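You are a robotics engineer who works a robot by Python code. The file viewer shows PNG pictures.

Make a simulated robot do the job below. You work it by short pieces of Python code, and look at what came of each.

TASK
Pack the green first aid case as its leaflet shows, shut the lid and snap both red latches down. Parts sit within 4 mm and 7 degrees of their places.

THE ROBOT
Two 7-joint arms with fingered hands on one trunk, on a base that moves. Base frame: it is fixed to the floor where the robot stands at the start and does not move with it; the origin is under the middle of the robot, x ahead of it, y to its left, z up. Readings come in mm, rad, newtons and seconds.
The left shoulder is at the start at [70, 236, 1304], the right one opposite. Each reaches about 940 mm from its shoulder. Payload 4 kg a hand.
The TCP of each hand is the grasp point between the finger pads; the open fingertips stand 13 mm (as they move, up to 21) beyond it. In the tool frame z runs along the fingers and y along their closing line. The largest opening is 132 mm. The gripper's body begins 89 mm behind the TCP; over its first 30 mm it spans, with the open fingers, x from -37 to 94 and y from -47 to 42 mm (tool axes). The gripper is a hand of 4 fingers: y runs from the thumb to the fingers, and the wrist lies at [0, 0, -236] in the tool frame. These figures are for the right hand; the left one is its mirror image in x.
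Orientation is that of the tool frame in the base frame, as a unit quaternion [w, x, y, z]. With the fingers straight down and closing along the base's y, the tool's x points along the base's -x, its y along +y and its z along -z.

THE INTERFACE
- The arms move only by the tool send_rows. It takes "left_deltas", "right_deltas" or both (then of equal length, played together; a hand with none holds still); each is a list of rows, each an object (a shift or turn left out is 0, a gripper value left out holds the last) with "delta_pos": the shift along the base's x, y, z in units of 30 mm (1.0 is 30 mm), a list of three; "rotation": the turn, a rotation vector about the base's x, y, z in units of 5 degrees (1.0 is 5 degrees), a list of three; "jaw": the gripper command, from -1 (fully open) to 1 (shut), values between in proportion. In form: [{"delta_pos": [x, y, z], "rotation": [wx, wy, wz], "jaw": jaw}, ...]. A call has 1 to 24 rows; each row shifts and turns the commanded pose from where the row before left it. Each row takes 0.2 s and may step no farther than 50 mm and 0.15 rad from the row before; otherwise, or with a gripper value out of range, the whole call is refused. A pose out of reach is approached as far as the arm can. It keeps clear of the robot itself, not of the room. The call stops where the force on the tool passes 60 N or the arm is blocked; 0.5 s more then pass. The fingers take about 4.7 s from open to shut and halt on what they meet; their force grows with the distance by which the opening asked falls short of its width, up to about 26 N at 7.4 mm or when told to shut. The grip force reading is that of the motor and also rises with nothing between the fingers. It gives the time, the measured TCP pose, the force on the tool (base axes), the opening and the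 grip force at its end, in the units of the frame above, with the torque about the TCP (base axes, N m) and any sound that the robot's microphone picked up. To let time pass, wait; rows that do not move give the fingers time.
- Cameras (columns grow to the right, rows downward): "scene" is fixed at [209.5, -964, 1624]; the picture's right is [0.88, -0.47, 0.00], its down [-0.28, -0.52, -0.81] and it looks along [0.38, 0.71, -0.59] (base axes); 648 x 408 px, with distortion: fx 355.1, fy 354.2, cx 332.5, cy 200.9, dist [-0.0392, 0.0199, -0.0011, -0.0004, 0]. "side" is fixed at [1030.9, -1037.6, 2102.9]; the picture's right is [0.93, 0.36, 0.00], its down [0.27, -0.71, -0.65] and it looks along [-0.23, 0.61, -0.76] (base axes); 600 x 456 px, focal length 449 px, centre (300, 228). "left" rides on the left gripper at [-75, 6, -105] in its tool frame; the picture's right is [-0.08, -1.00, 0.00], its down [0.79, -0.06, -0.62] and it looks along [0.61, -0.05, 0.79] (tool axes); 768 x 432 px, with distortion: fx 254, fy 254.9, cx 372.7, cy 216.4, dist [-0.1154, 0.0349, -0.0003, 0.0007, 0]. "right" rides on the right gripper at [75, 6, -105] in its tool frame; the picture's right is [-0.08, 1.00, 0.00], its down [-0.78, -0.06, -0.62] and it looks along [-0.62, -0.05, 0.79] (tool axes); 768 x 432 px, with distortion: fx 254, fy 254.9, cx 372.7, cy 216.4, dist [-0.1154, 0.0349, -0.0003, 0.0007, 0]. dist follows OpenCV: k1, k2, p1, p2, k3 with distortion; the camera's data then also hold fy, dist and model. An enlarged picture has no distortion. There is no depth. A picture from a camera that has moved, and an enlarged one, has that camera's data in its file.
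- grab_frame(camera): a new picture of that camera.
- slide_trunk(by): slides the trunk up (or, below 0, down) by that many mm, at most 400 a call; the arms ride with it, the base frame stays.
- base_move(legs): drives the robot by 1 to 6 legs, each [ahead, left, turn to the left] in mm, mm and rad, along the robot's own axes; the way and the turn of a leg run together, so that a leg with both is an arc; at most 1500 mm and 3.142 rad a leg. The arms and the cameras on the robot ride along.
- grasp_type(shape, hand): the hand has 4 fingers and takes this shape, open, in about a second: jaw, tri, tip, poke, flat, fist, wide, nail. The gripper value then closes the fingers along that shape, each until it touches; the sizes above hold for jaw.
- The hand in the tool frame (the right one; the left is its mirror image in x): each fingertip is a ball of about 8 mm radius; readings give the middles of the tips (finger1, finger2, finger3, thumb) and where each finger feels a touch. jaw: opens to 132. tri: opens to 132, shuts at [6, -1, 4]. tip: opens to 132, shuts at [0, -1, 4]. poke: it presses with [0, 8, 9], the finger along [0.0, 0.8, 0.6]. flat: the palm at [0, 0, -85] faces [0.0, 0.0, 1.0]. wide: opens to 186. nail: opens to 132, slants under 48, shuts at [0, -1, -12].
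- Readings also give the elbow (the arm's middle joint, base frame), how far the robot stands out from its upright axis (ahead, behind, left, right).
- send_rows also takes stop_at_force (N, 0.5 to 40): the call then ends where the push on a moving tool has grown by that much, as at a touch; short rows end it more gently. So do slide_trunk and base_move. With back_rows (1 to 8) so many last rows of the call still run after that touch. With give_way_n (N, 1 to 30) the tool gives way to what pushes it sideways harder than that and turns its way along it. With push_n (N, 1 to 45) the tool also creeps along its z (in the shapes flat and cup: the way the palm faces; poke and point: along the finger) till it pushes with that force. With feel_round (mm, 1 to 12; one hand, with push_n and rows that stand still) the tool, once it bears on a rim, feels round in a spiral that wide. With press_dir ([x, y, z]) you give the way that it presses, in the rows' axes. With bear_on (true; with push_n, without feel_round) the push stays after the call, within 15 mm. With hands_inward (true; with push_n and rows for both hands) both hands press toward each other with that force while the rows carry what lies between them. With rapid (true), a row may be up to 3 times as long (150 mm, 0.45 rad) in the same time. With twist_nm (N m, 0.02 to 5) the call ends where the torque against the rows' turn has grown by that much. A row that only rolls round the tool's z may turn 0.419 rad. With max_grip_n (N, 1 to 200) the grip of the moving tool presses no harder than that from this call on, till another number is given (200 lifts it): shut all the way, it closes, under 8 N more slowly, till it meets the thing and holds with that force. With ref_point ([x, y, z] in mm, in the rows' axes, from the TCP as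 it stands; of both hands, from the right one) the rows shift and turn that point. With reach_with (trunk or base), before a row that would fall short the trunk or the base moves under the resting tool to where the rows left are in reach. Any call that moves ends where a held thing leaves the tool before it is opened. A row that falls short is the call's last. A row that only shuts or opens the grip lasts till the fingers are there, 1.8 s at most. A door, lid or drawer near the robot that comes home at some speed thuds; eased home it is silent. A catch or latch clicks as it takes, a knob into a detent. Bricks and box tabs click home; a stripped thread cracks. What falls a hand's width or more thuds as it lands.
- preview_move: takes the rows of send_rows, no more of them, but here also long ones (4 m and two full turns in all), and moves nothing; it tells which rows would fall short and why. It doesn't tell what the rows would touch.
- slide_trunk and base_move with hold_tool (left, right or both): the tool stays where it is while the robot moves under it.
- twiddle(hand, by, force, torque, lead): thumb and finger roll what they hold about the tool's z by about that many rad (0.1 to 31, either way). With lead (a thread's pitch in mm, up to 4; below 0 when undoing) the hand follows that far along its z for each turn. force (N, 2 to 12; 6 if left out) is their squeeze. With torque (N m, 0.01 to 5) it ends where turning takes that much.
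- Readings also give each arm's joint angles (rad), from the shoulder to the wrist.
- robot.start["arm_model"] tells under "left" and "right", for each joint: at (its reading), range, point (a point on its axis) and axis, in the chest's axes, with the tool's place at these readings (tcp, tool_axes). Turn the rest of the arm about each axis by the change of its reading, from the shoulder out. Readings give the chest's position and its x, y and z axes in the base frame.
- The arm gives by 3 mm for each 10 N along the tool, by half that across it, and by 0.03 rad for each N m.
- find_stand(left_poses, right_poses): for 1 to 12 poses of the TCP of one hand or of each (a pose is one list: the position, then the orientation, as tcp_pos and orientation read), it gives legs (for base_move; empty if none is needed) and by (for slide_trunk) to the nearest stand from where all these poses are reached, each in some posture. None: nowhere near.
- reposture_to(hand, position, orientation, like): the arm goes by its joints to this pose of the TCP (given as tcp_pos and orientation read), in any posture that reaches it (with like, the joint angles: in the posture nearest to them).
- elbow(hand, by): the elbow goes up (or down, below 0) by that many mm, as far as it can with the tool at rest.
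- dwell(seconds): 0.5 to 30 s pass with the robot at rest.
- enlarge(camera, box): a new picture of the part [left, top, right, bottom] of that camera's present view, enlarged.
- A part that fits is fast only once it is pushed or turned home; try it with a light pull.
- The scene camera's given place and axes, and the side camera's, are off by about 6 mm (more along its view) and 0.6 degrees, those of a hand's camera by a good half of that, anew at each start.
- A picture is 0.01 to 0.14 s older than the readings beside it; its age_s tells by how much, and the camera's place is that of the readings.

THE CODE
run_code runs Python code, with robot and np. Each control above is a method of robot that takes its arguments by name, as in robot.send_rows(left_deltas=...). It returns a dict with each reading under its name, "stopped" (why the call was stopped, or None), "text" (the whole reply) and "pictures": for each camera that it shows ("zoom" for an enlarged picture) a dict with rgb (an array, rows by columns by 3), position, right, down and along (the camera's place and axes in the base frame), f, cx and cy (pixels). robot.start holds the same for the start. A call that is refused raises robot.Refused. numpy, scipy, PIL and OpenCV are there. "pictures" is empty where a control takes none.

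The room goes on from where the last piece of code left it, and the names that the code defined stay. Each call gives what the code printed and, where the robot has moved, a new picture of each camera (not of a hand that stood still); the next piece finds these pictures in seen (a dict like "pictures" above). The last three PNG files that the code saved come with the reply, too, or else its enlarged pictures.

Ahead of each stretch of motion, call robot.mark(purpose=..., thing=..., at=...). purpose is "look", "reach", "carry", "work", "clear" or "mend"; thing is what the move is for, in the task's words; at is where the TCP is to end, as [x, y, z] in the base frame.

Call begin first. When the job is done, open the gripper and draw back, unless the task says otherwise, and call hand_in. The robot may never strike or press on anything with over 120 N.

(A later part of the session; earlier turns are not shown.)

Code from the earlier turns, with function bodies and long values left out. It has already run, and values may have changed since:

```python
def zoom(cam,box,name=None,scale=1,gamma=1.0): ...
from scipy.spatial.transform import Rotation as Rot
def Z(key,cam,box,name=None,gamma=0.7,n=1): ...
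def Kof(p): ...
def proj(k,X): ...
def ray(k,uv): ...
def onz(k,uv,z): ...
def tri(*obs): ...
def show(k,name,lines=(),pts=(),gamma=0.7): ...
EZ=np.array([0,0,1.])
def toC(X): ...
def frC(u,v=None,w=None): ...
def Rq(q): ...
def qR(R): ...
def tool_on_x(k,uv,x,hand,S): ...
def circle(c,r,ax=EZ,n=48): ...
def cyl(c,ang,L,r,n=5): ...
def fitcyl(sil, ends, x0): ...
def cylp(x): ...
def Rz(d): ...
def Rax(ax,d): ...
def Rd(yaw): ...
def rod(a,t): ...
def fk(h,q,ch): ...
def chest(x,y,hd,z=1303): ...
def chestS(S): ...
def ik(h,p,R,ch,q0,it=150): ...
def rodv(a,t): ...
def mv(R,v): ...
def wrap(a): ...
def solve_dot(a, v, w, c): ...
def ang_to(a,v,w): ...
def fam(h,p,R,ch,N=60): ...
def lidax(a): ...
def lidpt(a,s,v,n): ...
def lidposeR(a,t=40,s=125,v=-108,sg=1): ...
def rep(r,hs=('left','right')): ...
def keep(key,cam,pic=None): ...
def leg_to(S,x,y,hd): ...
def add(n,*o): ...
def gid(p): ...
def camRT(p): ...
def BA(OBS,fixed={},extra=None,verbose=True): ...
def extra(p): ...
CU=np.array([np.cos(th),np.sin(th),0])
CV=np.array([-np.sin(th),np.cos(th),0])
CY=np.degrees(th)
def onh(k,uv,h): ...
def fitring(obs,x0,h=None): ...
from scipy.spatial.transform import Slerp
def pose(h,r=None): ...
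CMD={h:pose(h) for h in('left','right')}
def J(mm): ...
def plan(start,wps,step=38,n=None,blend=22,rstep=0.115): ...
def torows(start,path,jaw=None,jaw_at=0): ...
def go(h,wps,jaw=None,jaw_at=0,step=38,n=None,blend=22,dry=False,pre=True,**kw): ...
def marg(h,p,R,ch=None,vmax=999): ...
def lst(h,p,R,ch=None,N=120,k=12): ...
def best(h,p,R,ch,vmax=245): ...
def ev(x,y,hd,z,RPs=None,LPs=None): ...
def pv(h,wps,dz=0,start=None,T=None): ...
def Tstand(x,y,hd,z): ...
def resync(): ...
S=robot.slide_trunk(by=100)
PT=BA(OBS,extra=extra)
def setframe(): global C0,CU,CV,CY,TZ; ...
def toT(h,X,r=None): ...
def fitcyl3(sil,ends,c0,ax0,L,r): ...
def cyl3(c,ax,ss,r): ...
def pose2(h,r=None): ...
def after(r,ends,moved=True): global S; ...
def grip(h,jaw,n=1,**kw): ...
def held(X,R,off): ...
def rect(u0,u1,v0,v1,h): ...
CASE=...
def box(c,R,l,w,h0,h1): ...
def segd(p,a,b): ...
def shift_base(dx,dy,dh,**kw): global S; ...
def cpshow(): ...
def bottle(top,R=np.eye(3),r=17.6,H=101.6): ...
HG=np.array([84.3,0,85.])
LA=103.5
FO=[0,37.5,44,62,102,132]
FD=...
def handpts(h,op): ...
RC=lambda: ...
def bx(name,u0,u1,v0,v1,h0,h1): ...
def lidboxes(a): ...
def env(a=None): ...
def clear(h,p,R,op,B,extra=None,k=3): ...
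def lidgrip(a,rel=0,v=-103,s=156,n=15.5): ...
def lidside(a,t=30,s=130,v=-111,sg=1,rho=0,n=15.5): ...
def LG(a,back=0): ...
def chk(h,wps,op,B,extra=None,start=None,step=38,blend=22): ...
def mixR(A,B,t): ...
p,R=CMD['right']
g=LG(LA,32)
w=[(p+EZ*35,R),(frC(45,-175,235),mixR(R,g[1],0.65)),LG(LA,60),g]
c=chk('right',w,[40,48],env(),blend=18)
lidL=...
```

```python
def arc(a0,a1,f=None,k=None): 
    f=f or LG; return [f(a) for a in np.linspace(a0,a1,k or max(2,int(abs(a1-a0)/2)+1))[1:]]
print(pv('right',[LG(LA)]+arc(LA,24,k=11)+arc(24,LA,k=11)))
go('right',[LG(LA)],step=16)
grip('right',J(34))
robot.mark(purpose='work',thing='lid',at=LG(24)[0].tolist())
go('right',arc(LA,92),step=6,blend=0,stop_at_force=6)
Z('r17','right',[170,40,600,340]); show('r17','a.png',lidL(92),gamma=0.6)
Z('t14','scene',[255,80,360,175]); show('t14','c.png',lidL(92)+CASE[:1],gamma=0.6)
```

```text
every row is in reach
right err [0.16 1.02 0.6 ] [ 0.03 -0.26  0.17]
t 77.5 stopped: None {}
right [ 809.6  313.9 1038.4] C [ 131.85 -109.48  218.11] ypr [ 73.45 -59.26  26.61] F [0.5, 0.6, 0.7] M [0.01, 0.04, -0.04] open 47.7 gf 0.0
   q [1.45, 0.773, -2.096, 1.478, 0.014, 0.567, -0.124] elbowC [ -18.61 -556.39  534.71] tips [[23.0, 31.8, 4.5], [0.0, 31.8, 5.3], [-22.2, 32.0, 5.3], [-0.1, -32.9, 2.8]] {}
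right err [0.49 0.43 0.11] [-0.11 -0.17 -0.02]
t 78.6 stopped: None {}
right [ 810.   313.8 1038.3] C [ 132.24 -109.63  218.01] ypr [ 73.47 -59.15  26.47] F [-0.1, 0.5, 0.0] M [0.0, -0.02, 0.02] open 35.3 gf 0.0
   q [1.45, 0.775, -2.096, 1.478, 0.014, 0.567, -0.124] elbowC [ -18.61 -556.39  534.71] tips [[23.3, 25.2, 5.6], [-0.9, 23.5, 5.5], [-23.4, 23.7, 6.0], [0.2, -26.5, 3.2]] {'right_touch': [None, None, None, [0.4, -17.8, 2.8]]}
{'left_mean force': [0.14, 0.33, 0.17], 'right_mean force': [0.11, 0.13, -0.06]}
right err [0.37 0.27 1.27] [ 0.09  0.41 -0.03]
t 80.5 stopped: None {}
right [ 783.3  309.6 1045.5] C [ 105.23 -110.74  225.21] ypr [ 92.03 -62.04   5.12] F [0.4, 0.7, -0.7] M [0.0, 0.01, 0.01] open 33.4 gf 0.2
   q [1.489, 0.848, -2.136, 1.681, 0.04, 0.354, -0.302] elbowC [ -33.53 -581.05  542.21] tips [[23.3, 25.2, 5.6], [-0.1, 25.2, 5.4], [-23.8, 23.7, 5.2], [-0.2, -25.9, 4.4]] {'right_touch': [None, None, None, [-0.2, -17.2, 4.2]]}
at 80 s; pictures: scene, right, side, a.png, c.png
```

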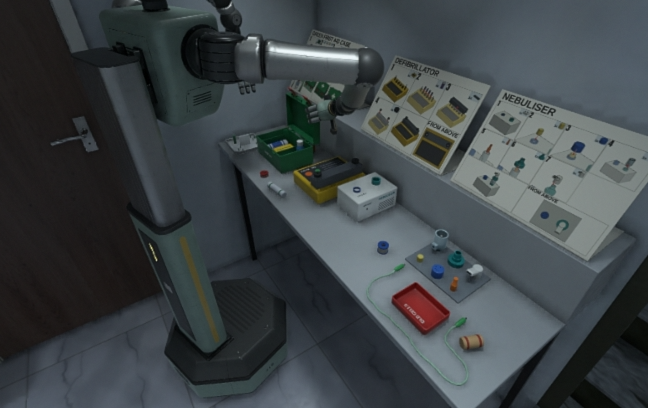

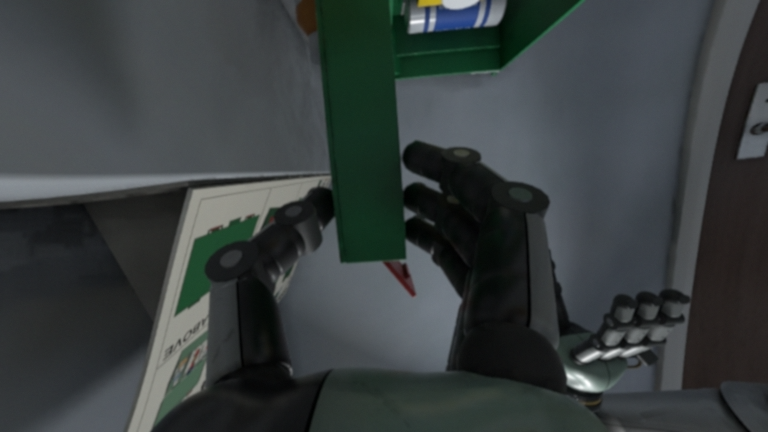

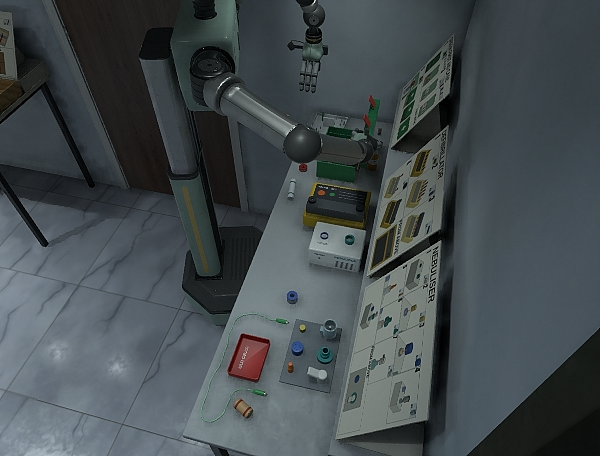

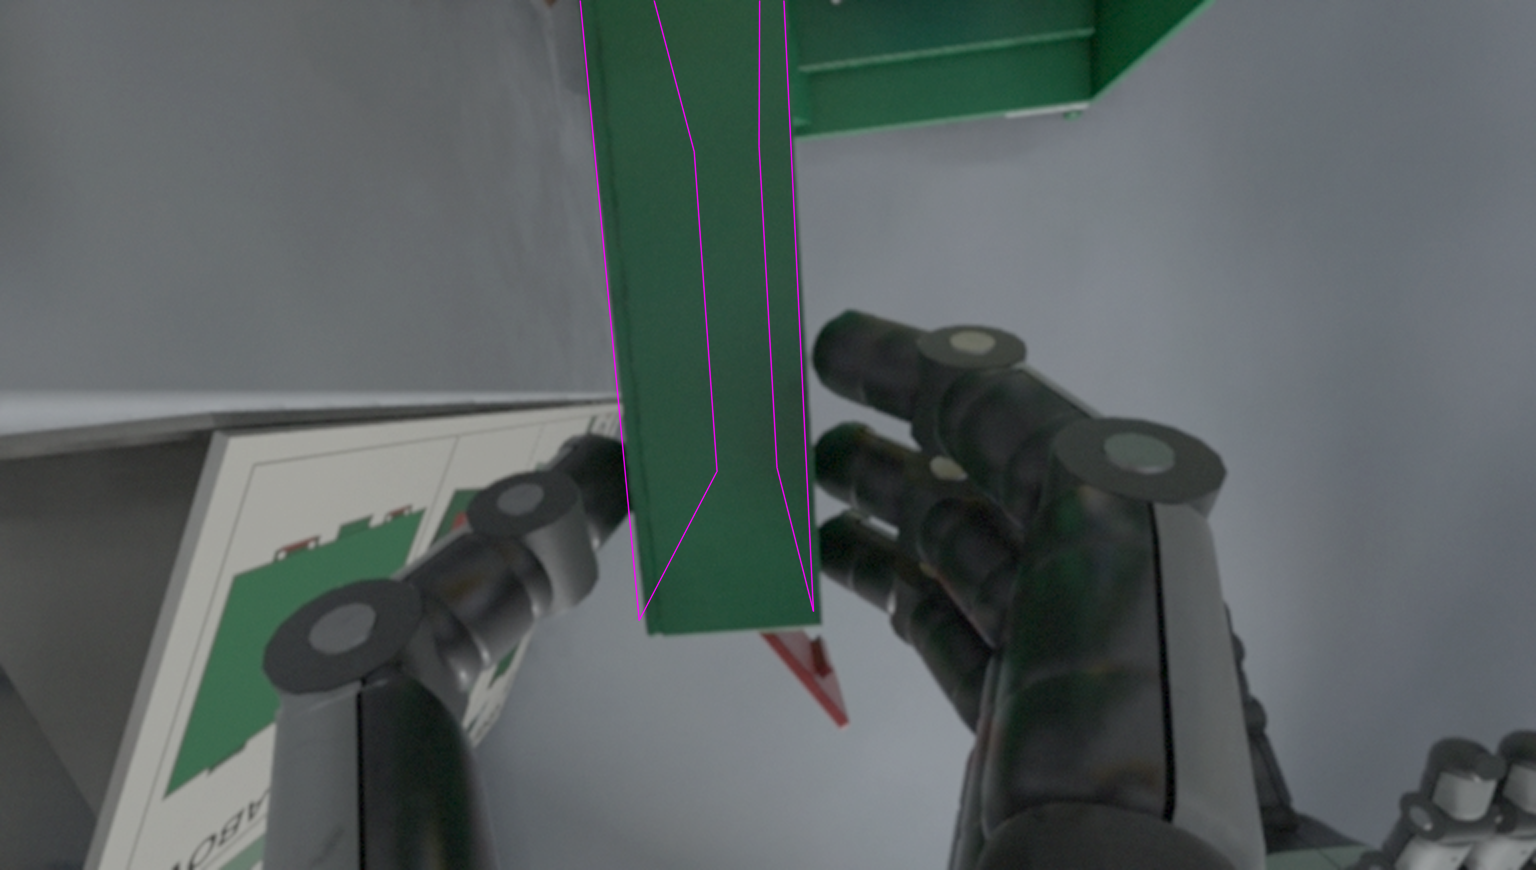

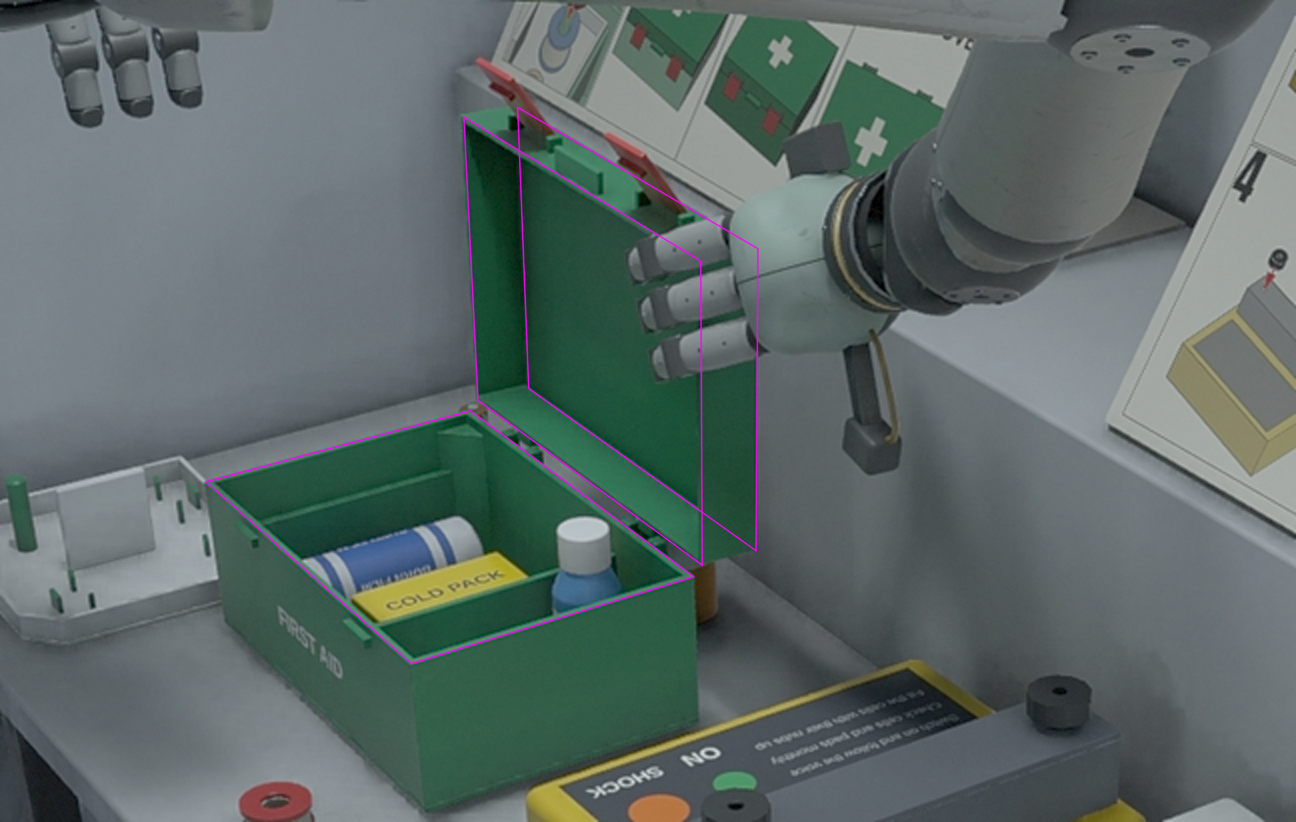

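```python
def go2(wl,wr,n,jl=None,jr=None,bl=22,br=22,jla=0,jra=0,**kw):
    pl=plan(CMD['left'],wl,38,n,bl); pr=plan(CMD['right'],wr,38,n,br)
    a=dict(left_deltas=torows(CMD['left'],pl,jl,jla),right_deltas=torows(CMD['right'],pr,jr,jra))
    t=robot.preview_move(**a)['text']
    if not t.startswith('every row is in reach'): print(t); raise RuntimeError('reach')
    return after(robot.send_rows(**a,**kw),{'left':pl[-1],'right':pr[-1]})
CMD['left']=pose2('left')
Ra=Rax(CV,-5)@Rd(180+CY); am=frC(136.3,-5.5,101.6)
wl=[(frC(70,5,335),Ra),(am+EZ*130-CU*6,Ra),(am+EZ*50,Ra)]
n=18; pl=plan(CMD['left'],wl,38,n,25); pr=plan(CMD['right'],arc(92,24),38,n,0)
worst=99
for (p,R),(q,Q) in zip(pl,pr):
    c=toC(q)-HG; a=np.degrees(np.arctan2(c[2],-c[0]))-6.3; o=clear('left',p,R,90,env(a),k=1)[0]; worst=min(worst,o[0]); print(round(a),toC(p).round(),o)
if worst>6:
    robot.mark(purpose='reach',thing='amber wound cleanser bottle',at=(am-5*EZ).tolist())
    go2(wl,arc(92,24),n,jl=J(44),bl=25,br=0)
    Z('l17','left',[190,40,580,330]); show('l17','a.png',lidL(24)+bottle(am,r=21.6),gamma=0.55)
    Z('r18','right',[170,40,600,340]); show('r18','b.png',lidL(24),gamma=0.6)
    Z('t15','side',[330,95,420,185]); show('t15','c.png',lidL(24)+bottle(am,r=21.6),gamma=0.6)
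```

```text
91 [-132.   41.  353.] (193.3, 'latch', 'f3 dist')
88 [-117.   39.  352.] (170.3, 'latch', 'f3 dist')
84 [-94.  35. 350.] (135.1, 'latch', 'f3 dist')
80 [-67.  30. 347.] (97.9, 'latch', 'f3 dist')
75 [-40.  25. 345.] (67.8, 'latch', 'f3 dist')
71 [-14.  20. 342.] (53.1, 'latch', 'f3 dist')
66 [ 13.  15. 340.] (53.7, 'latch', 'f1 dist')
62 [ 39.  11. 337.] (64.0, 'latch', 'f1 dist')
57 [ 62.   6. 329.] (75.2, 'lid front', 'f1 dist')
53 [ 81.   3. 313.] (76.8, 'lid front', 'f1 dist')
49 [ 95.   1. 291.] (83.2, 'lid top', 'f1 dist')
44 [109.  -2. 268.] (78.2, 'leaflet', 'f3 dist')
40 [121.  -4. 244.] (53.1, 'shelf', 'f3 dist')
35 [129.  -5. 219.] (32.6, 'shelf', 'f3 dist')
31 [133.  -5. 192.] (25.6, 'shelf', 'f3 dist')
27 [135.  -5. 170.] (23.7, 'shelf', 'f3 dist')
25 [136.  -5. 157.] (22.7, 'shelf', 'f3 dist')
24 [136.  -6. 152.] (22.3, 'shelf', 'f3 dist')
left err [-1.08  0.58  1.71] [-0.05 -0.06 -0.15]
right err [-0.94 -0.62 -1.05] [-0.15 -0.11  0.04]
t 85.1 stopped: None {}
left [800.4 419.  974.1] C [134.75  -4.02 153.81] ypr [-173.57    5.05    0.05] F [-0.1, -0.1, 0.4] M [0.01, 0.0, 0.0] open 43.6 gf 0.1
   q [1.635, -0.021, -2.215, 1.021, -0.965, 0.309, 0.841] elbowC [-137.17   98.79  586.51] tips [[-23.2, 30.3, 5.1], [-0.1, 29.8, 4.3], [23.2, 29.4, 4.2], [0.4, -32.2, 4.3]] {}
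right [641.4 292.6 974.9] C [ -37.68 -111.38  154.61] ypr [156.38 -20.89 -78.09] F [0.6, 0.0, -1.0] M [-0.05, -0.05, -0.02] open 33.1 gf 0.0
   q [0.843, 0.799, -2.152, 1.929, 0.908, -0.152, -1.993] elbowC [ -92.72 -588.01  396.51] tips [[23.3, 25.2, 5.6], [-0.1, 25.2, 5.4], [-23.8, 23.7, 5.2], [-0.2, -25.9, 4.4]] {'right_touch': [None, None, [-26.2, 20.3, 3.6], None]}
at 85 s; pictures: scene, right, left, side, a.png, b.png, c.png
```

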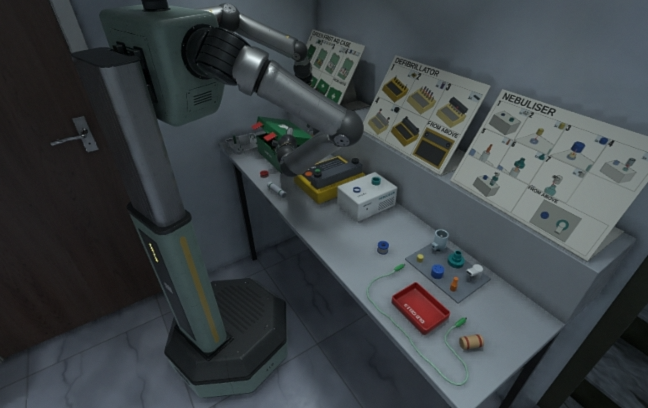

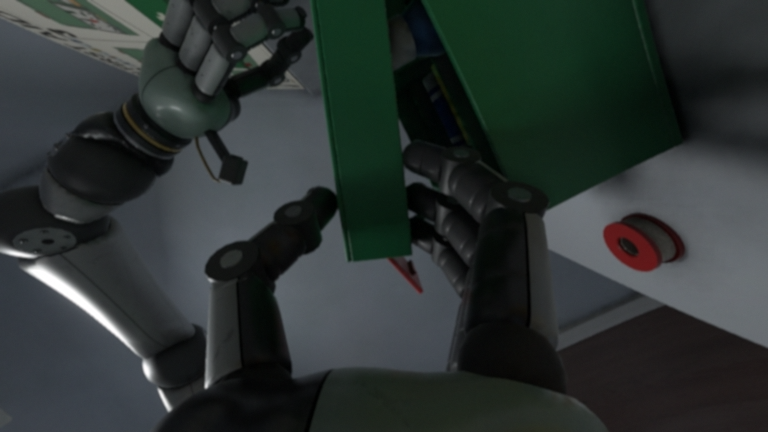

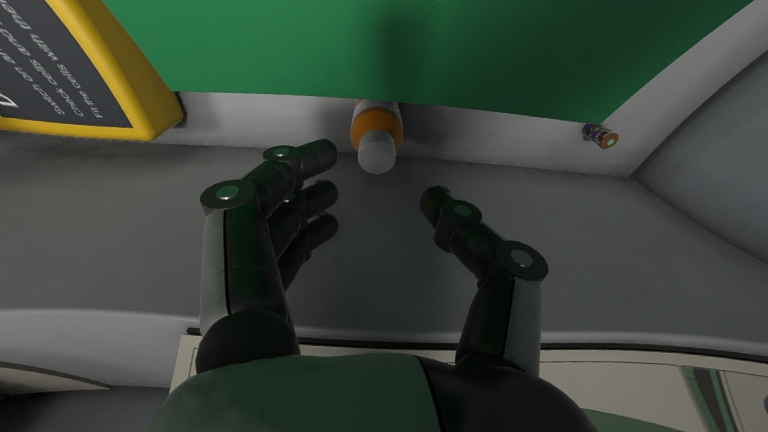

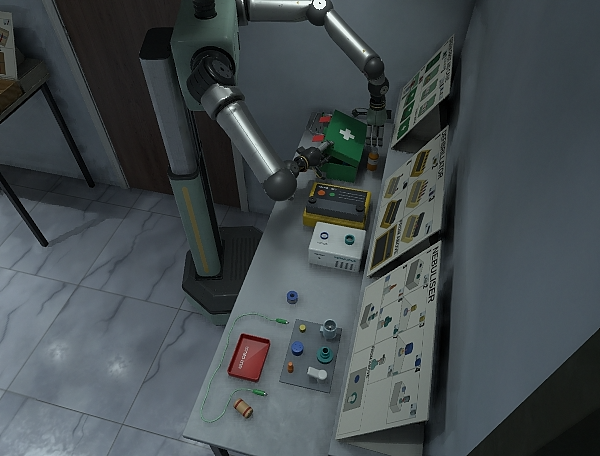

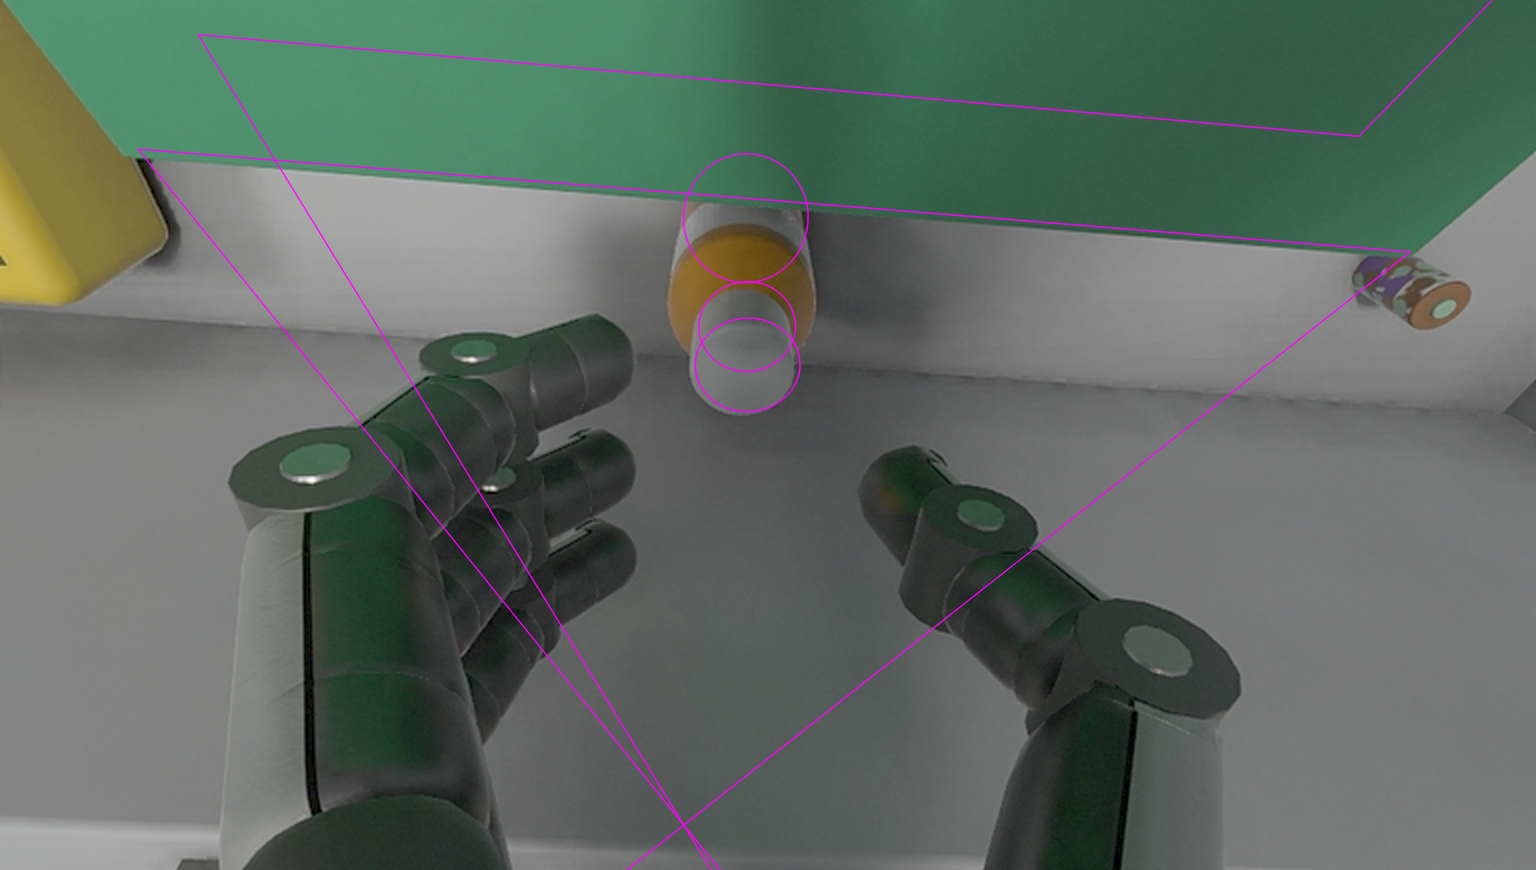

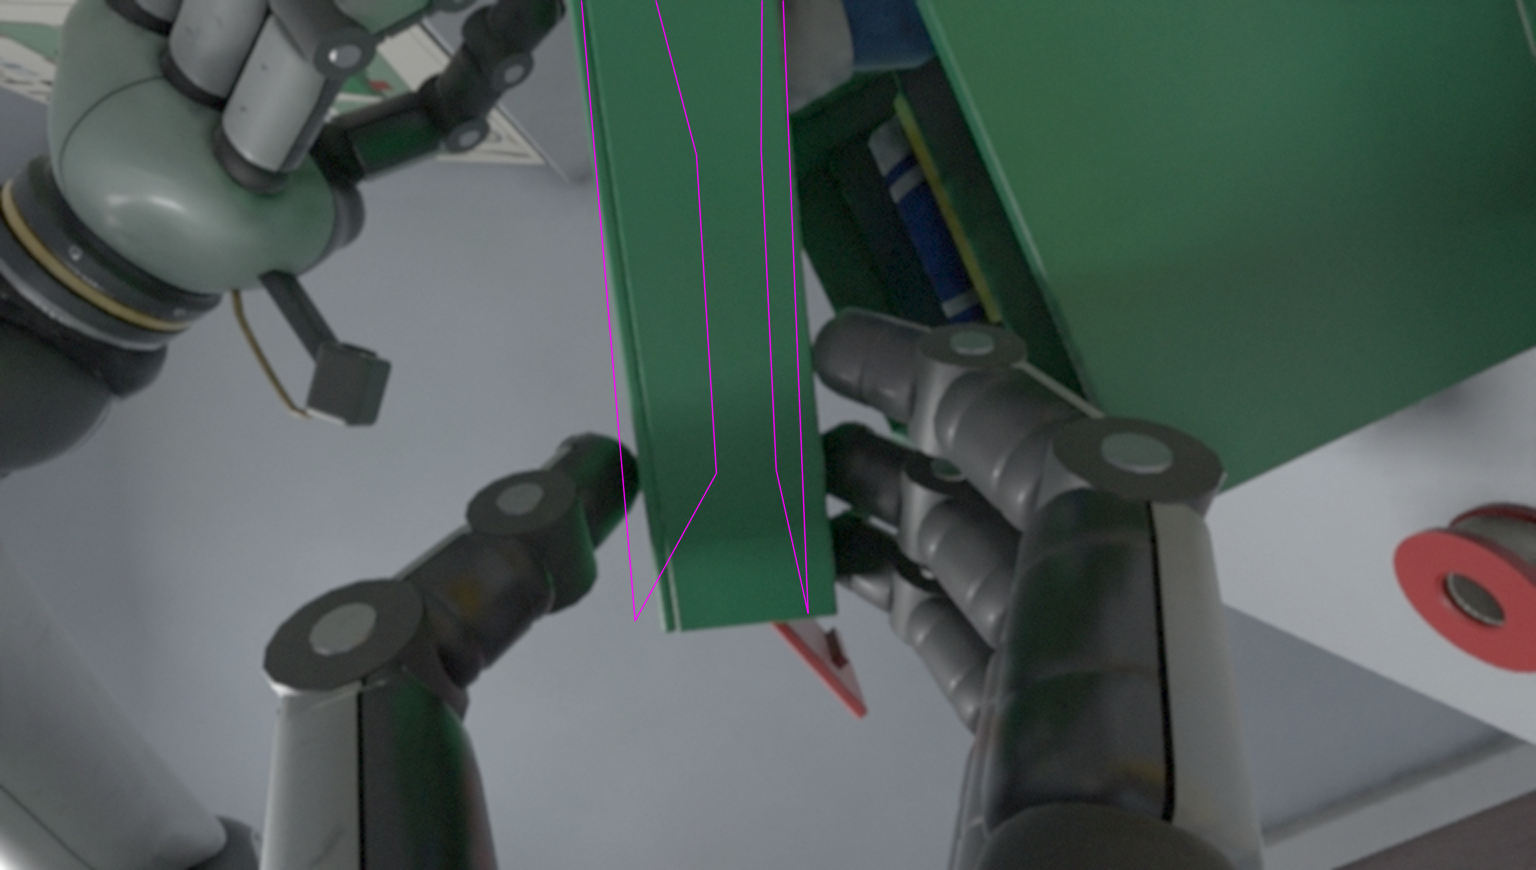

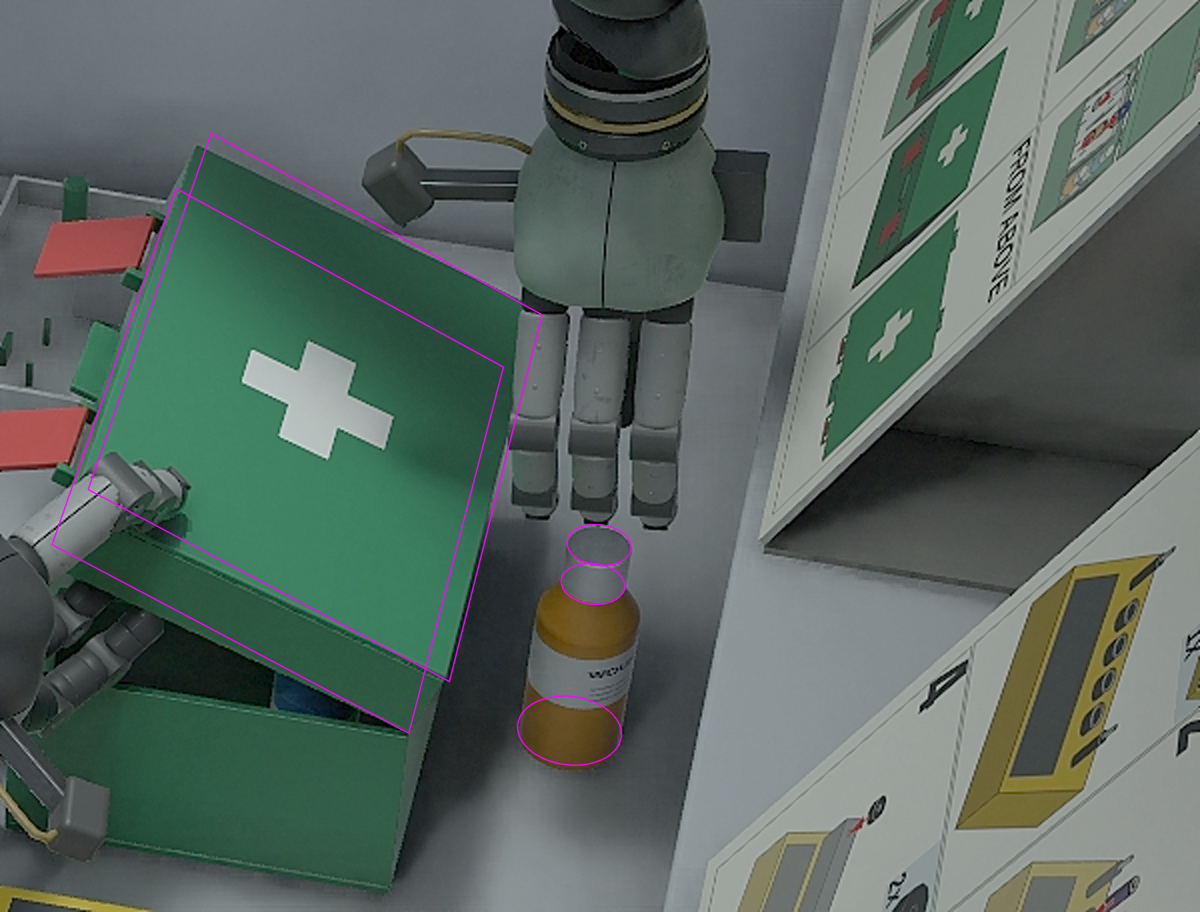

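```python
am=frC(137,-6.3,101.6); g=held(am-9.5*EZ,Ra,[0,0.8,4]); print(clear('left',*g,36,env(23)))
go('left',[g],jaw=J(36),step=18)
grip('left',1,max_grip_n=12)
Z('l17','left',[190,40,580,330]); show('l17','a.png',bottle(am,r=21.6),gamma=0.55)
Z('t15','side',[345,110,410,180]); show('t15','c.png',bottle(am,r=21.6),gamma=0.6)
```

```text
[(10.2, 'lid back', 'f1 mid'), (10.2, 'lid top', 'f1 mid'), (12.0, 'shelf', 'box')]
left err [-0.13  0.94 -0.67] [-0.05 -0.06 -0.15]
t 86.9 stopped: None {}
left [801.7 419.  915.8] C [136.04  -4.17  95.51] ypr [-173.57    5.05    0.05] F [-0.7, 0.4, 0.2] M [0.02, -0.01, -0.01] open 35.5 gf 0.0
   q [1.492, -0.07, -2.22, 0.853, -0.941, 0.279, 0.763] elbowC [-138.81   81.07  536.61] tips [[-23.3, 24.5, 4.5], [-0.1, 24.7, 5.3], [22.8, 24.9, 4.7], [0.4, -27.8, 3.8]] {}
left err [-0.16  0.22 -0.34] [-0.02 -0.03 -0.07]
t 89.0 stopped: None {}
left [801.6 418.7 915.8] C [135.91  -4.45  95.51] ypr [-173.57    5.05    0.05] F [1.3, -0.4, 0.1] M [-0.04, 0.03, -0.02] open 13.7 gf 11.8
   q [1.492, -0.068, -2.218, 0.855, -0.939, 0.278, 0.763] elbowC [-138.81   81.07  536.61] tips [[-23.0, 1.0, 3.1], [-0.4, 22.0, 5.6], [23.1, 0.9, 3.4], [0.0, -17.4, 2.0]] {'left_touch': [None, [0.9, 16.2, 6.3], None, [0.9, -9.7, 2.5]]}
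{'left_mean force': [-0.01, -0.38, -0.17], 'right_mean force': [0.76, 0.36, -0.98]}
at 89 s; pictures: scene, left, side, a.png, c.png
```

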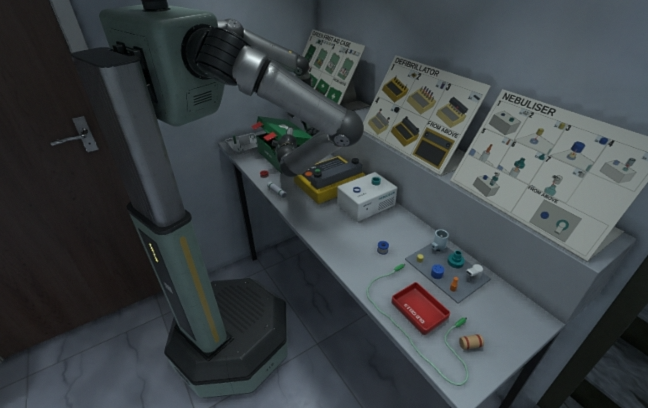

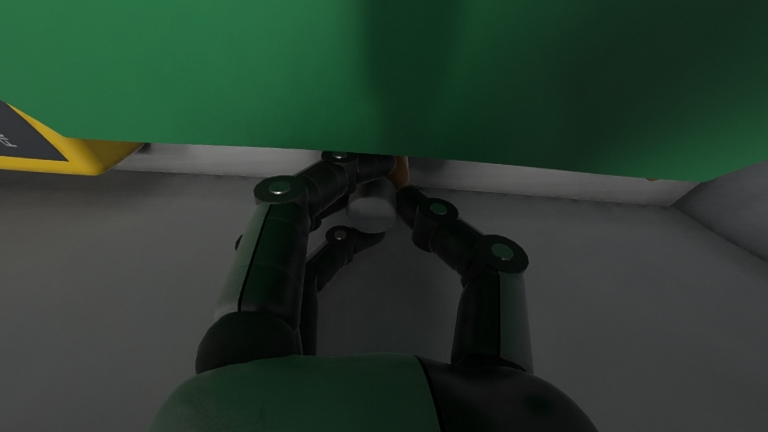

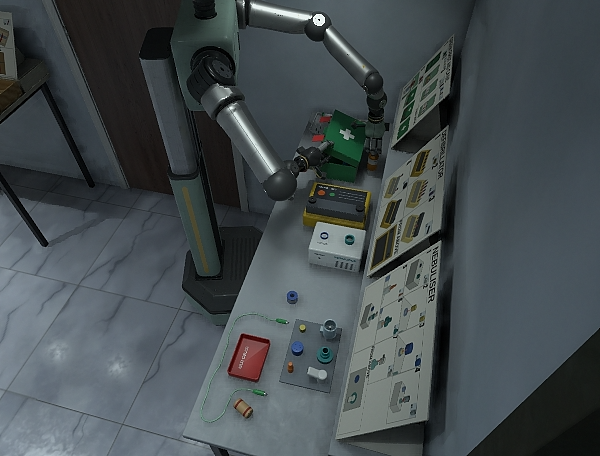

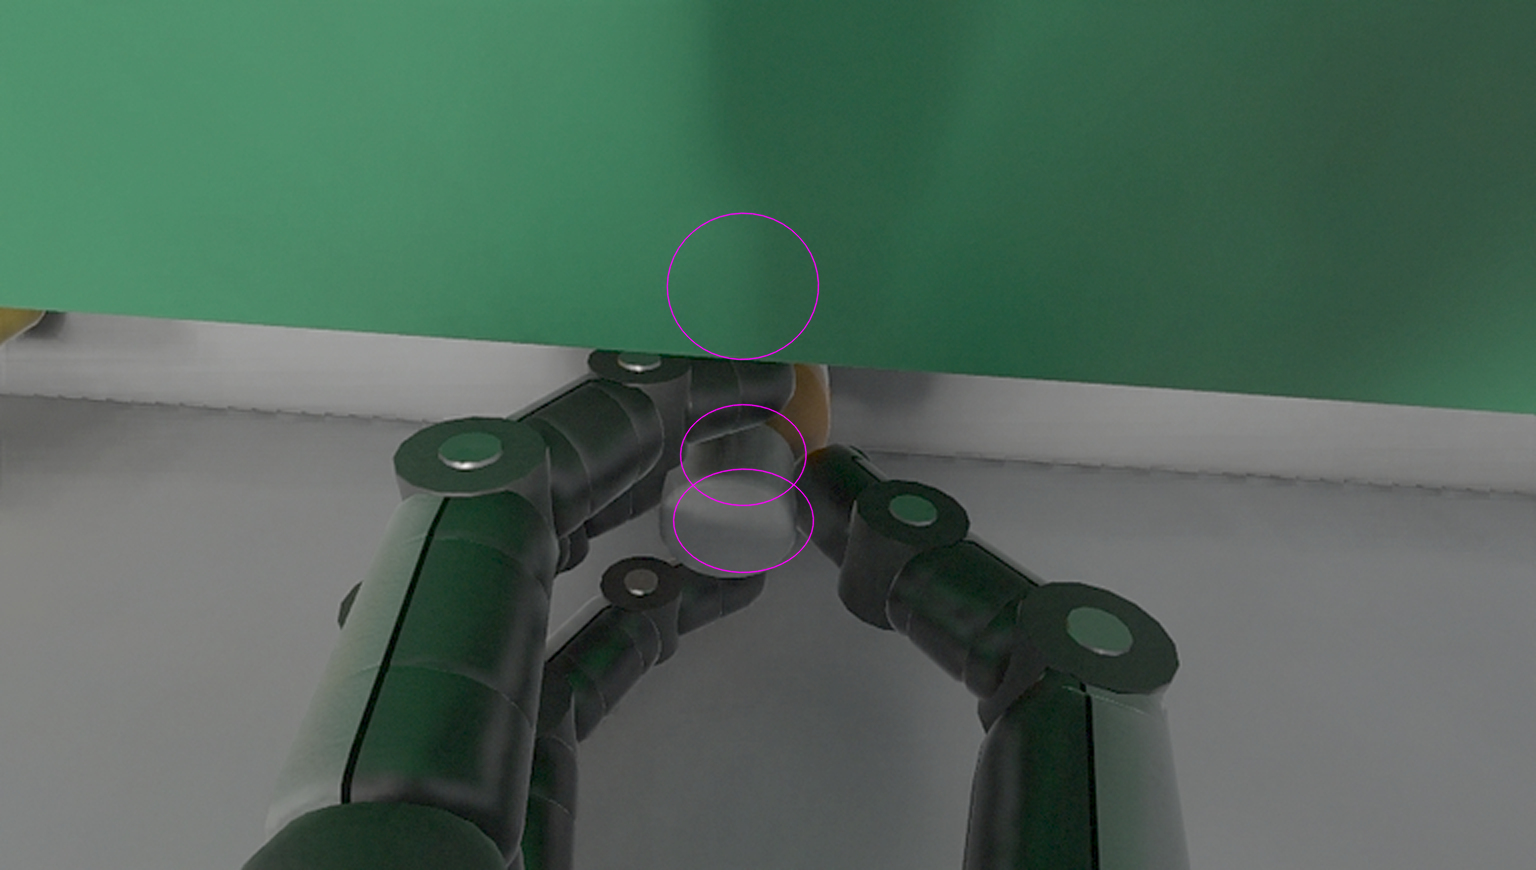

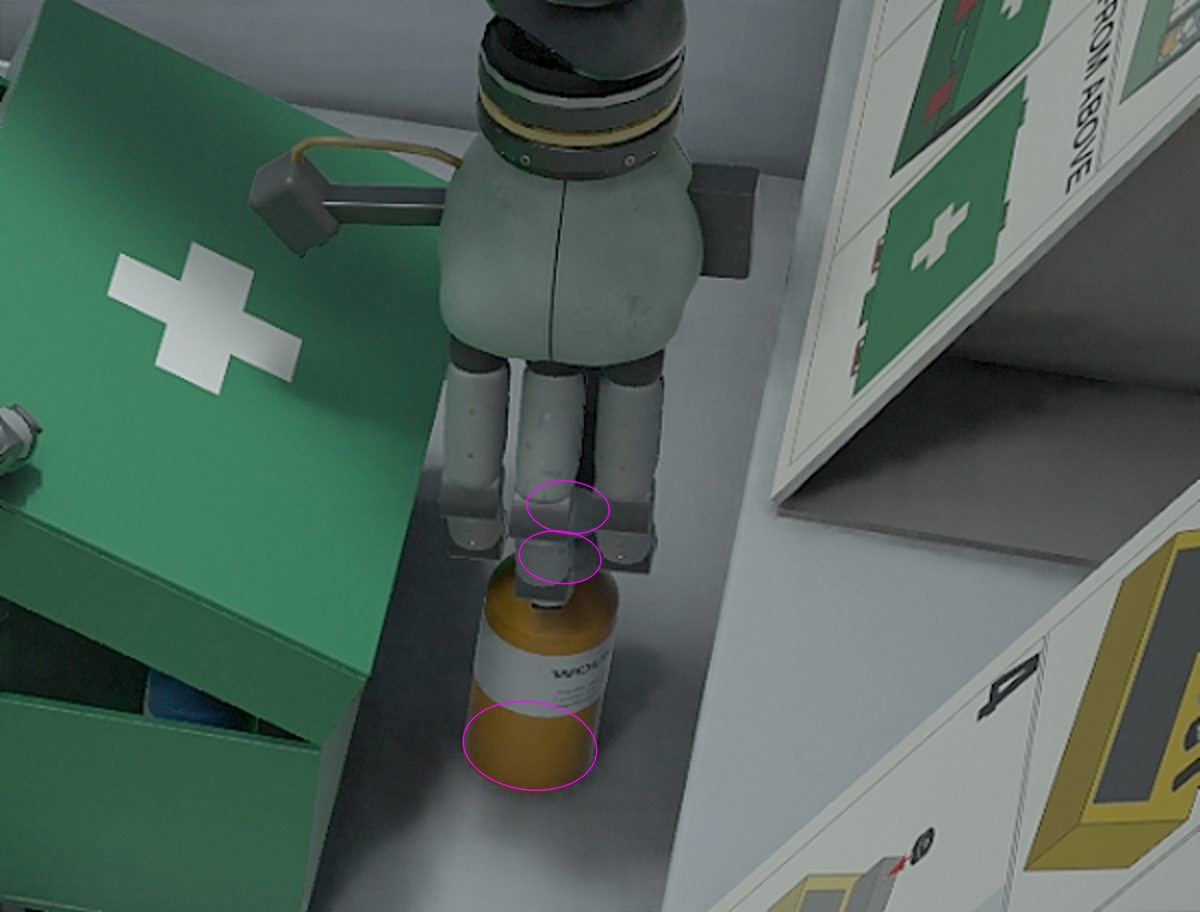

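```python
p,R=CMD['left']; aoff=(frC(137,-6.3,0)-p)@R; aax=EZ@R
bex=np.array([np.r_[aoff+aax*h,r] for h,r in[(12,25),(30,22),(50,22),(65,22)]])
wl=[(p+EZ*130,R),(frC(95,-6,305),R),(frC(-85,-15,355),R)]
pl=plan(CMD['left'],wl,38,16,28); pl+= [pl[-1]]*8
pr=[CMD['right']]*9+plan(CMD['right'],arc(24,LA-0.5),38,15,0)
worst=99
for (p,R),(q,Q) in zip(pl,pr):
    c=toC(q)-HG; a=np.degrees(np.arctan2(c[2],-c[0]))-6.3; o=clear('left',p,R,25,[b for b in env(a) if b[0]!='table'],bex,k=1)[0]; worst=min(worst,o[0]); print(round(a),toC(p).round(),o)
def run2(pl,pr,jl=None,jr=None,jla=0,jra=0,**kw):
    a=dict(left_deltas=torows(CMD['left'],pl,jl,jla),right_deltas=torows(CMD['right'],pr,jr,jra))
    t=robot.preview_move(**a)['text']
    if not t.startswith('every row is in reach'): print(t); raise RuntimeError('reach')
    return after(robot.send_rows(**a,**kw),{'left':pl[-1],'right':pr[-1]})
F=fam('left',*pl[-1],chestS(S),100); F=F[(F[:,2]<0)&(F[:,1]<1.5)]; print(np.c_[F[:,2],toC(F[:,7:10])][::3])
if worst>6:
    robot.mark(purpose='carry',thing='amber wound cleanser bottle',at=frC(-38,-82,103).tolist())
    run2(pl,pr)
    p,R=CMD['left']; bL=bottle(p+R@(aoff+aax*101.6),r=21.6)
    Z('l17','left',[190,40,580,330]); show('l17','a.png',bL+CASE[:1]+lidL(LA),gamma=0.55)
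    Z('r18','right',[300,60,768,400]); show('r18','b.png',bL,gamma=0.6)
```

```text
24 [137.  -5. 103.] (10.6, 'lid back', 'f1 mid')
24 [137.  -5. 121.] (13.0, 'lid back', 'f1 dist')
24 [137.  -5. 148.] (22.0, 'shelf', 'f3 dist')
24 [136.  -5. 179.] (22.3, 'shelf', 'f3 dist')
24 [134.  -5. 209.] (18.2, 'lid back', 'held')
24 [127.  -5. 238.] (26.7, 'lid back', 'held')
24 [115.  -6. 265.] (44.0, 'lid back', 'held')
24 [ 98.  -6. 290.] (59.6, 'lid top', 'held')
24 [ 76.  -7. 307.] (66.4, 'lid top', 'held')
25 [ 48.  -8. 318.] (62.3, 'lid top', 'held')
29 [ 19. -10. 326.] (49.0, 'lid top', 'held')
35 [-11. -11. 334.] (25.9, 'lid front', 'held')
41 [-40. -13. 343.] (22.7, 'lid front', 'held')
48 [-65. -14. 349.] (20.5, 'latch', 'held')
54 [-79. -15. 353.] (29.4, 'latch', 'held')
61 [-85. -15. 355.] (45.2, 'latch', 'held')
67 [-85. -15. 355.] (62.4, 'latch', 'held')
74 [-85. -15. 355.] (82.7, 'latch', 'held')
80 [-85. -15. 355.] (104.5, 'latch', 'held')
87 [-85. -15. 355.] (126.9, 'latch', 'held')
93 [-85. -15. 355.] (149.5, 'latch', 'held')
98 [-85. -15. 355.] (161.3, 'front', 'held')
102 [-85. -15. 355.] (161.3, 'front', 'held')
103 [-85. -15. 355.] (161.3, 'front', 'held')
[[  -1.64 -227.07  244.89  679.8 ]
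 [  -1.74 -233.14  240.87  701.84]
 [  -1.83 -239.31  234.89  723.18]
 [  -1.92 -245.52  227.06  743.64]
 [  -2.   -251.73  217.51  763.08]
 [  -2.08 -257.86  206.34  781.38]
 [  -2.16 -263.88  193.7   798.43]
 [  -2.23 -269.74  179.71  814.15]
 [  -2.3  -275.38  164.5   828.47]
 [  -2.37 -280.77  148.19  841.31]
 [  -2.43 -285.86  130.92  852.62]
 [  -2.49 -290.61  112.8   862.37]
 [  -2.54 -295.     93.97  870.51]]
left err [ 1.93  0.61 -1.04] [-0.02 -0.03 -0.07]
right err [-0.68  1.26 -0.69] [-0.1   0.3   0.22]
t 94.1 stopped: None {}
left [ 585.   384.2 1174.9] C [-83.22 -13.93 354.61] ypr [-173.57    5.05    0.05] F [-0.2, -1.1, -0.5] M [-0.05, 0.0, -0.01] open 11.9 gf 12.1
   q [2.086, 0.454, -1.869, 2.157, -1.244, 0.258, 1.384] elbowC [-240.43  231.69  732.81] tips [[-22.7, 0.3, 3.2], [-0.6, 20.2, 6.4], [23.0, 0.0, 2.7], [-0.1, -18.0, 3.4]] {'left_touch': [None, [1.4, 15.3, 6.2], None, [1.0, -11.0, 3.2]]}
right [ 808.   313.6 1037.6] C [ 130.23 -109.6   217.31] ypr [ 73.42 -59.17  26.7 ] F [0.4, -0.4, 0.6] M [0.01, 0.03, 0.01] open 33.2 gf 0.1
   q [1.34, 0.81, -1.894, 1.484, -0.162, 0.555, -0.237] elbowC [ -30.08 -568.56  513.21] tips [[23.3, 25.2, 5.6], [-0.1, 25.2, 5.4], [-23.8, 23.7, 5.2], [-0.2, -25.9, 4.4]] {'right_touch': [None, None, None, [-0.3, -16.9, 3.6]]}
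at 94 s; pictures: scene, right, left, side, a.png, b.png
```

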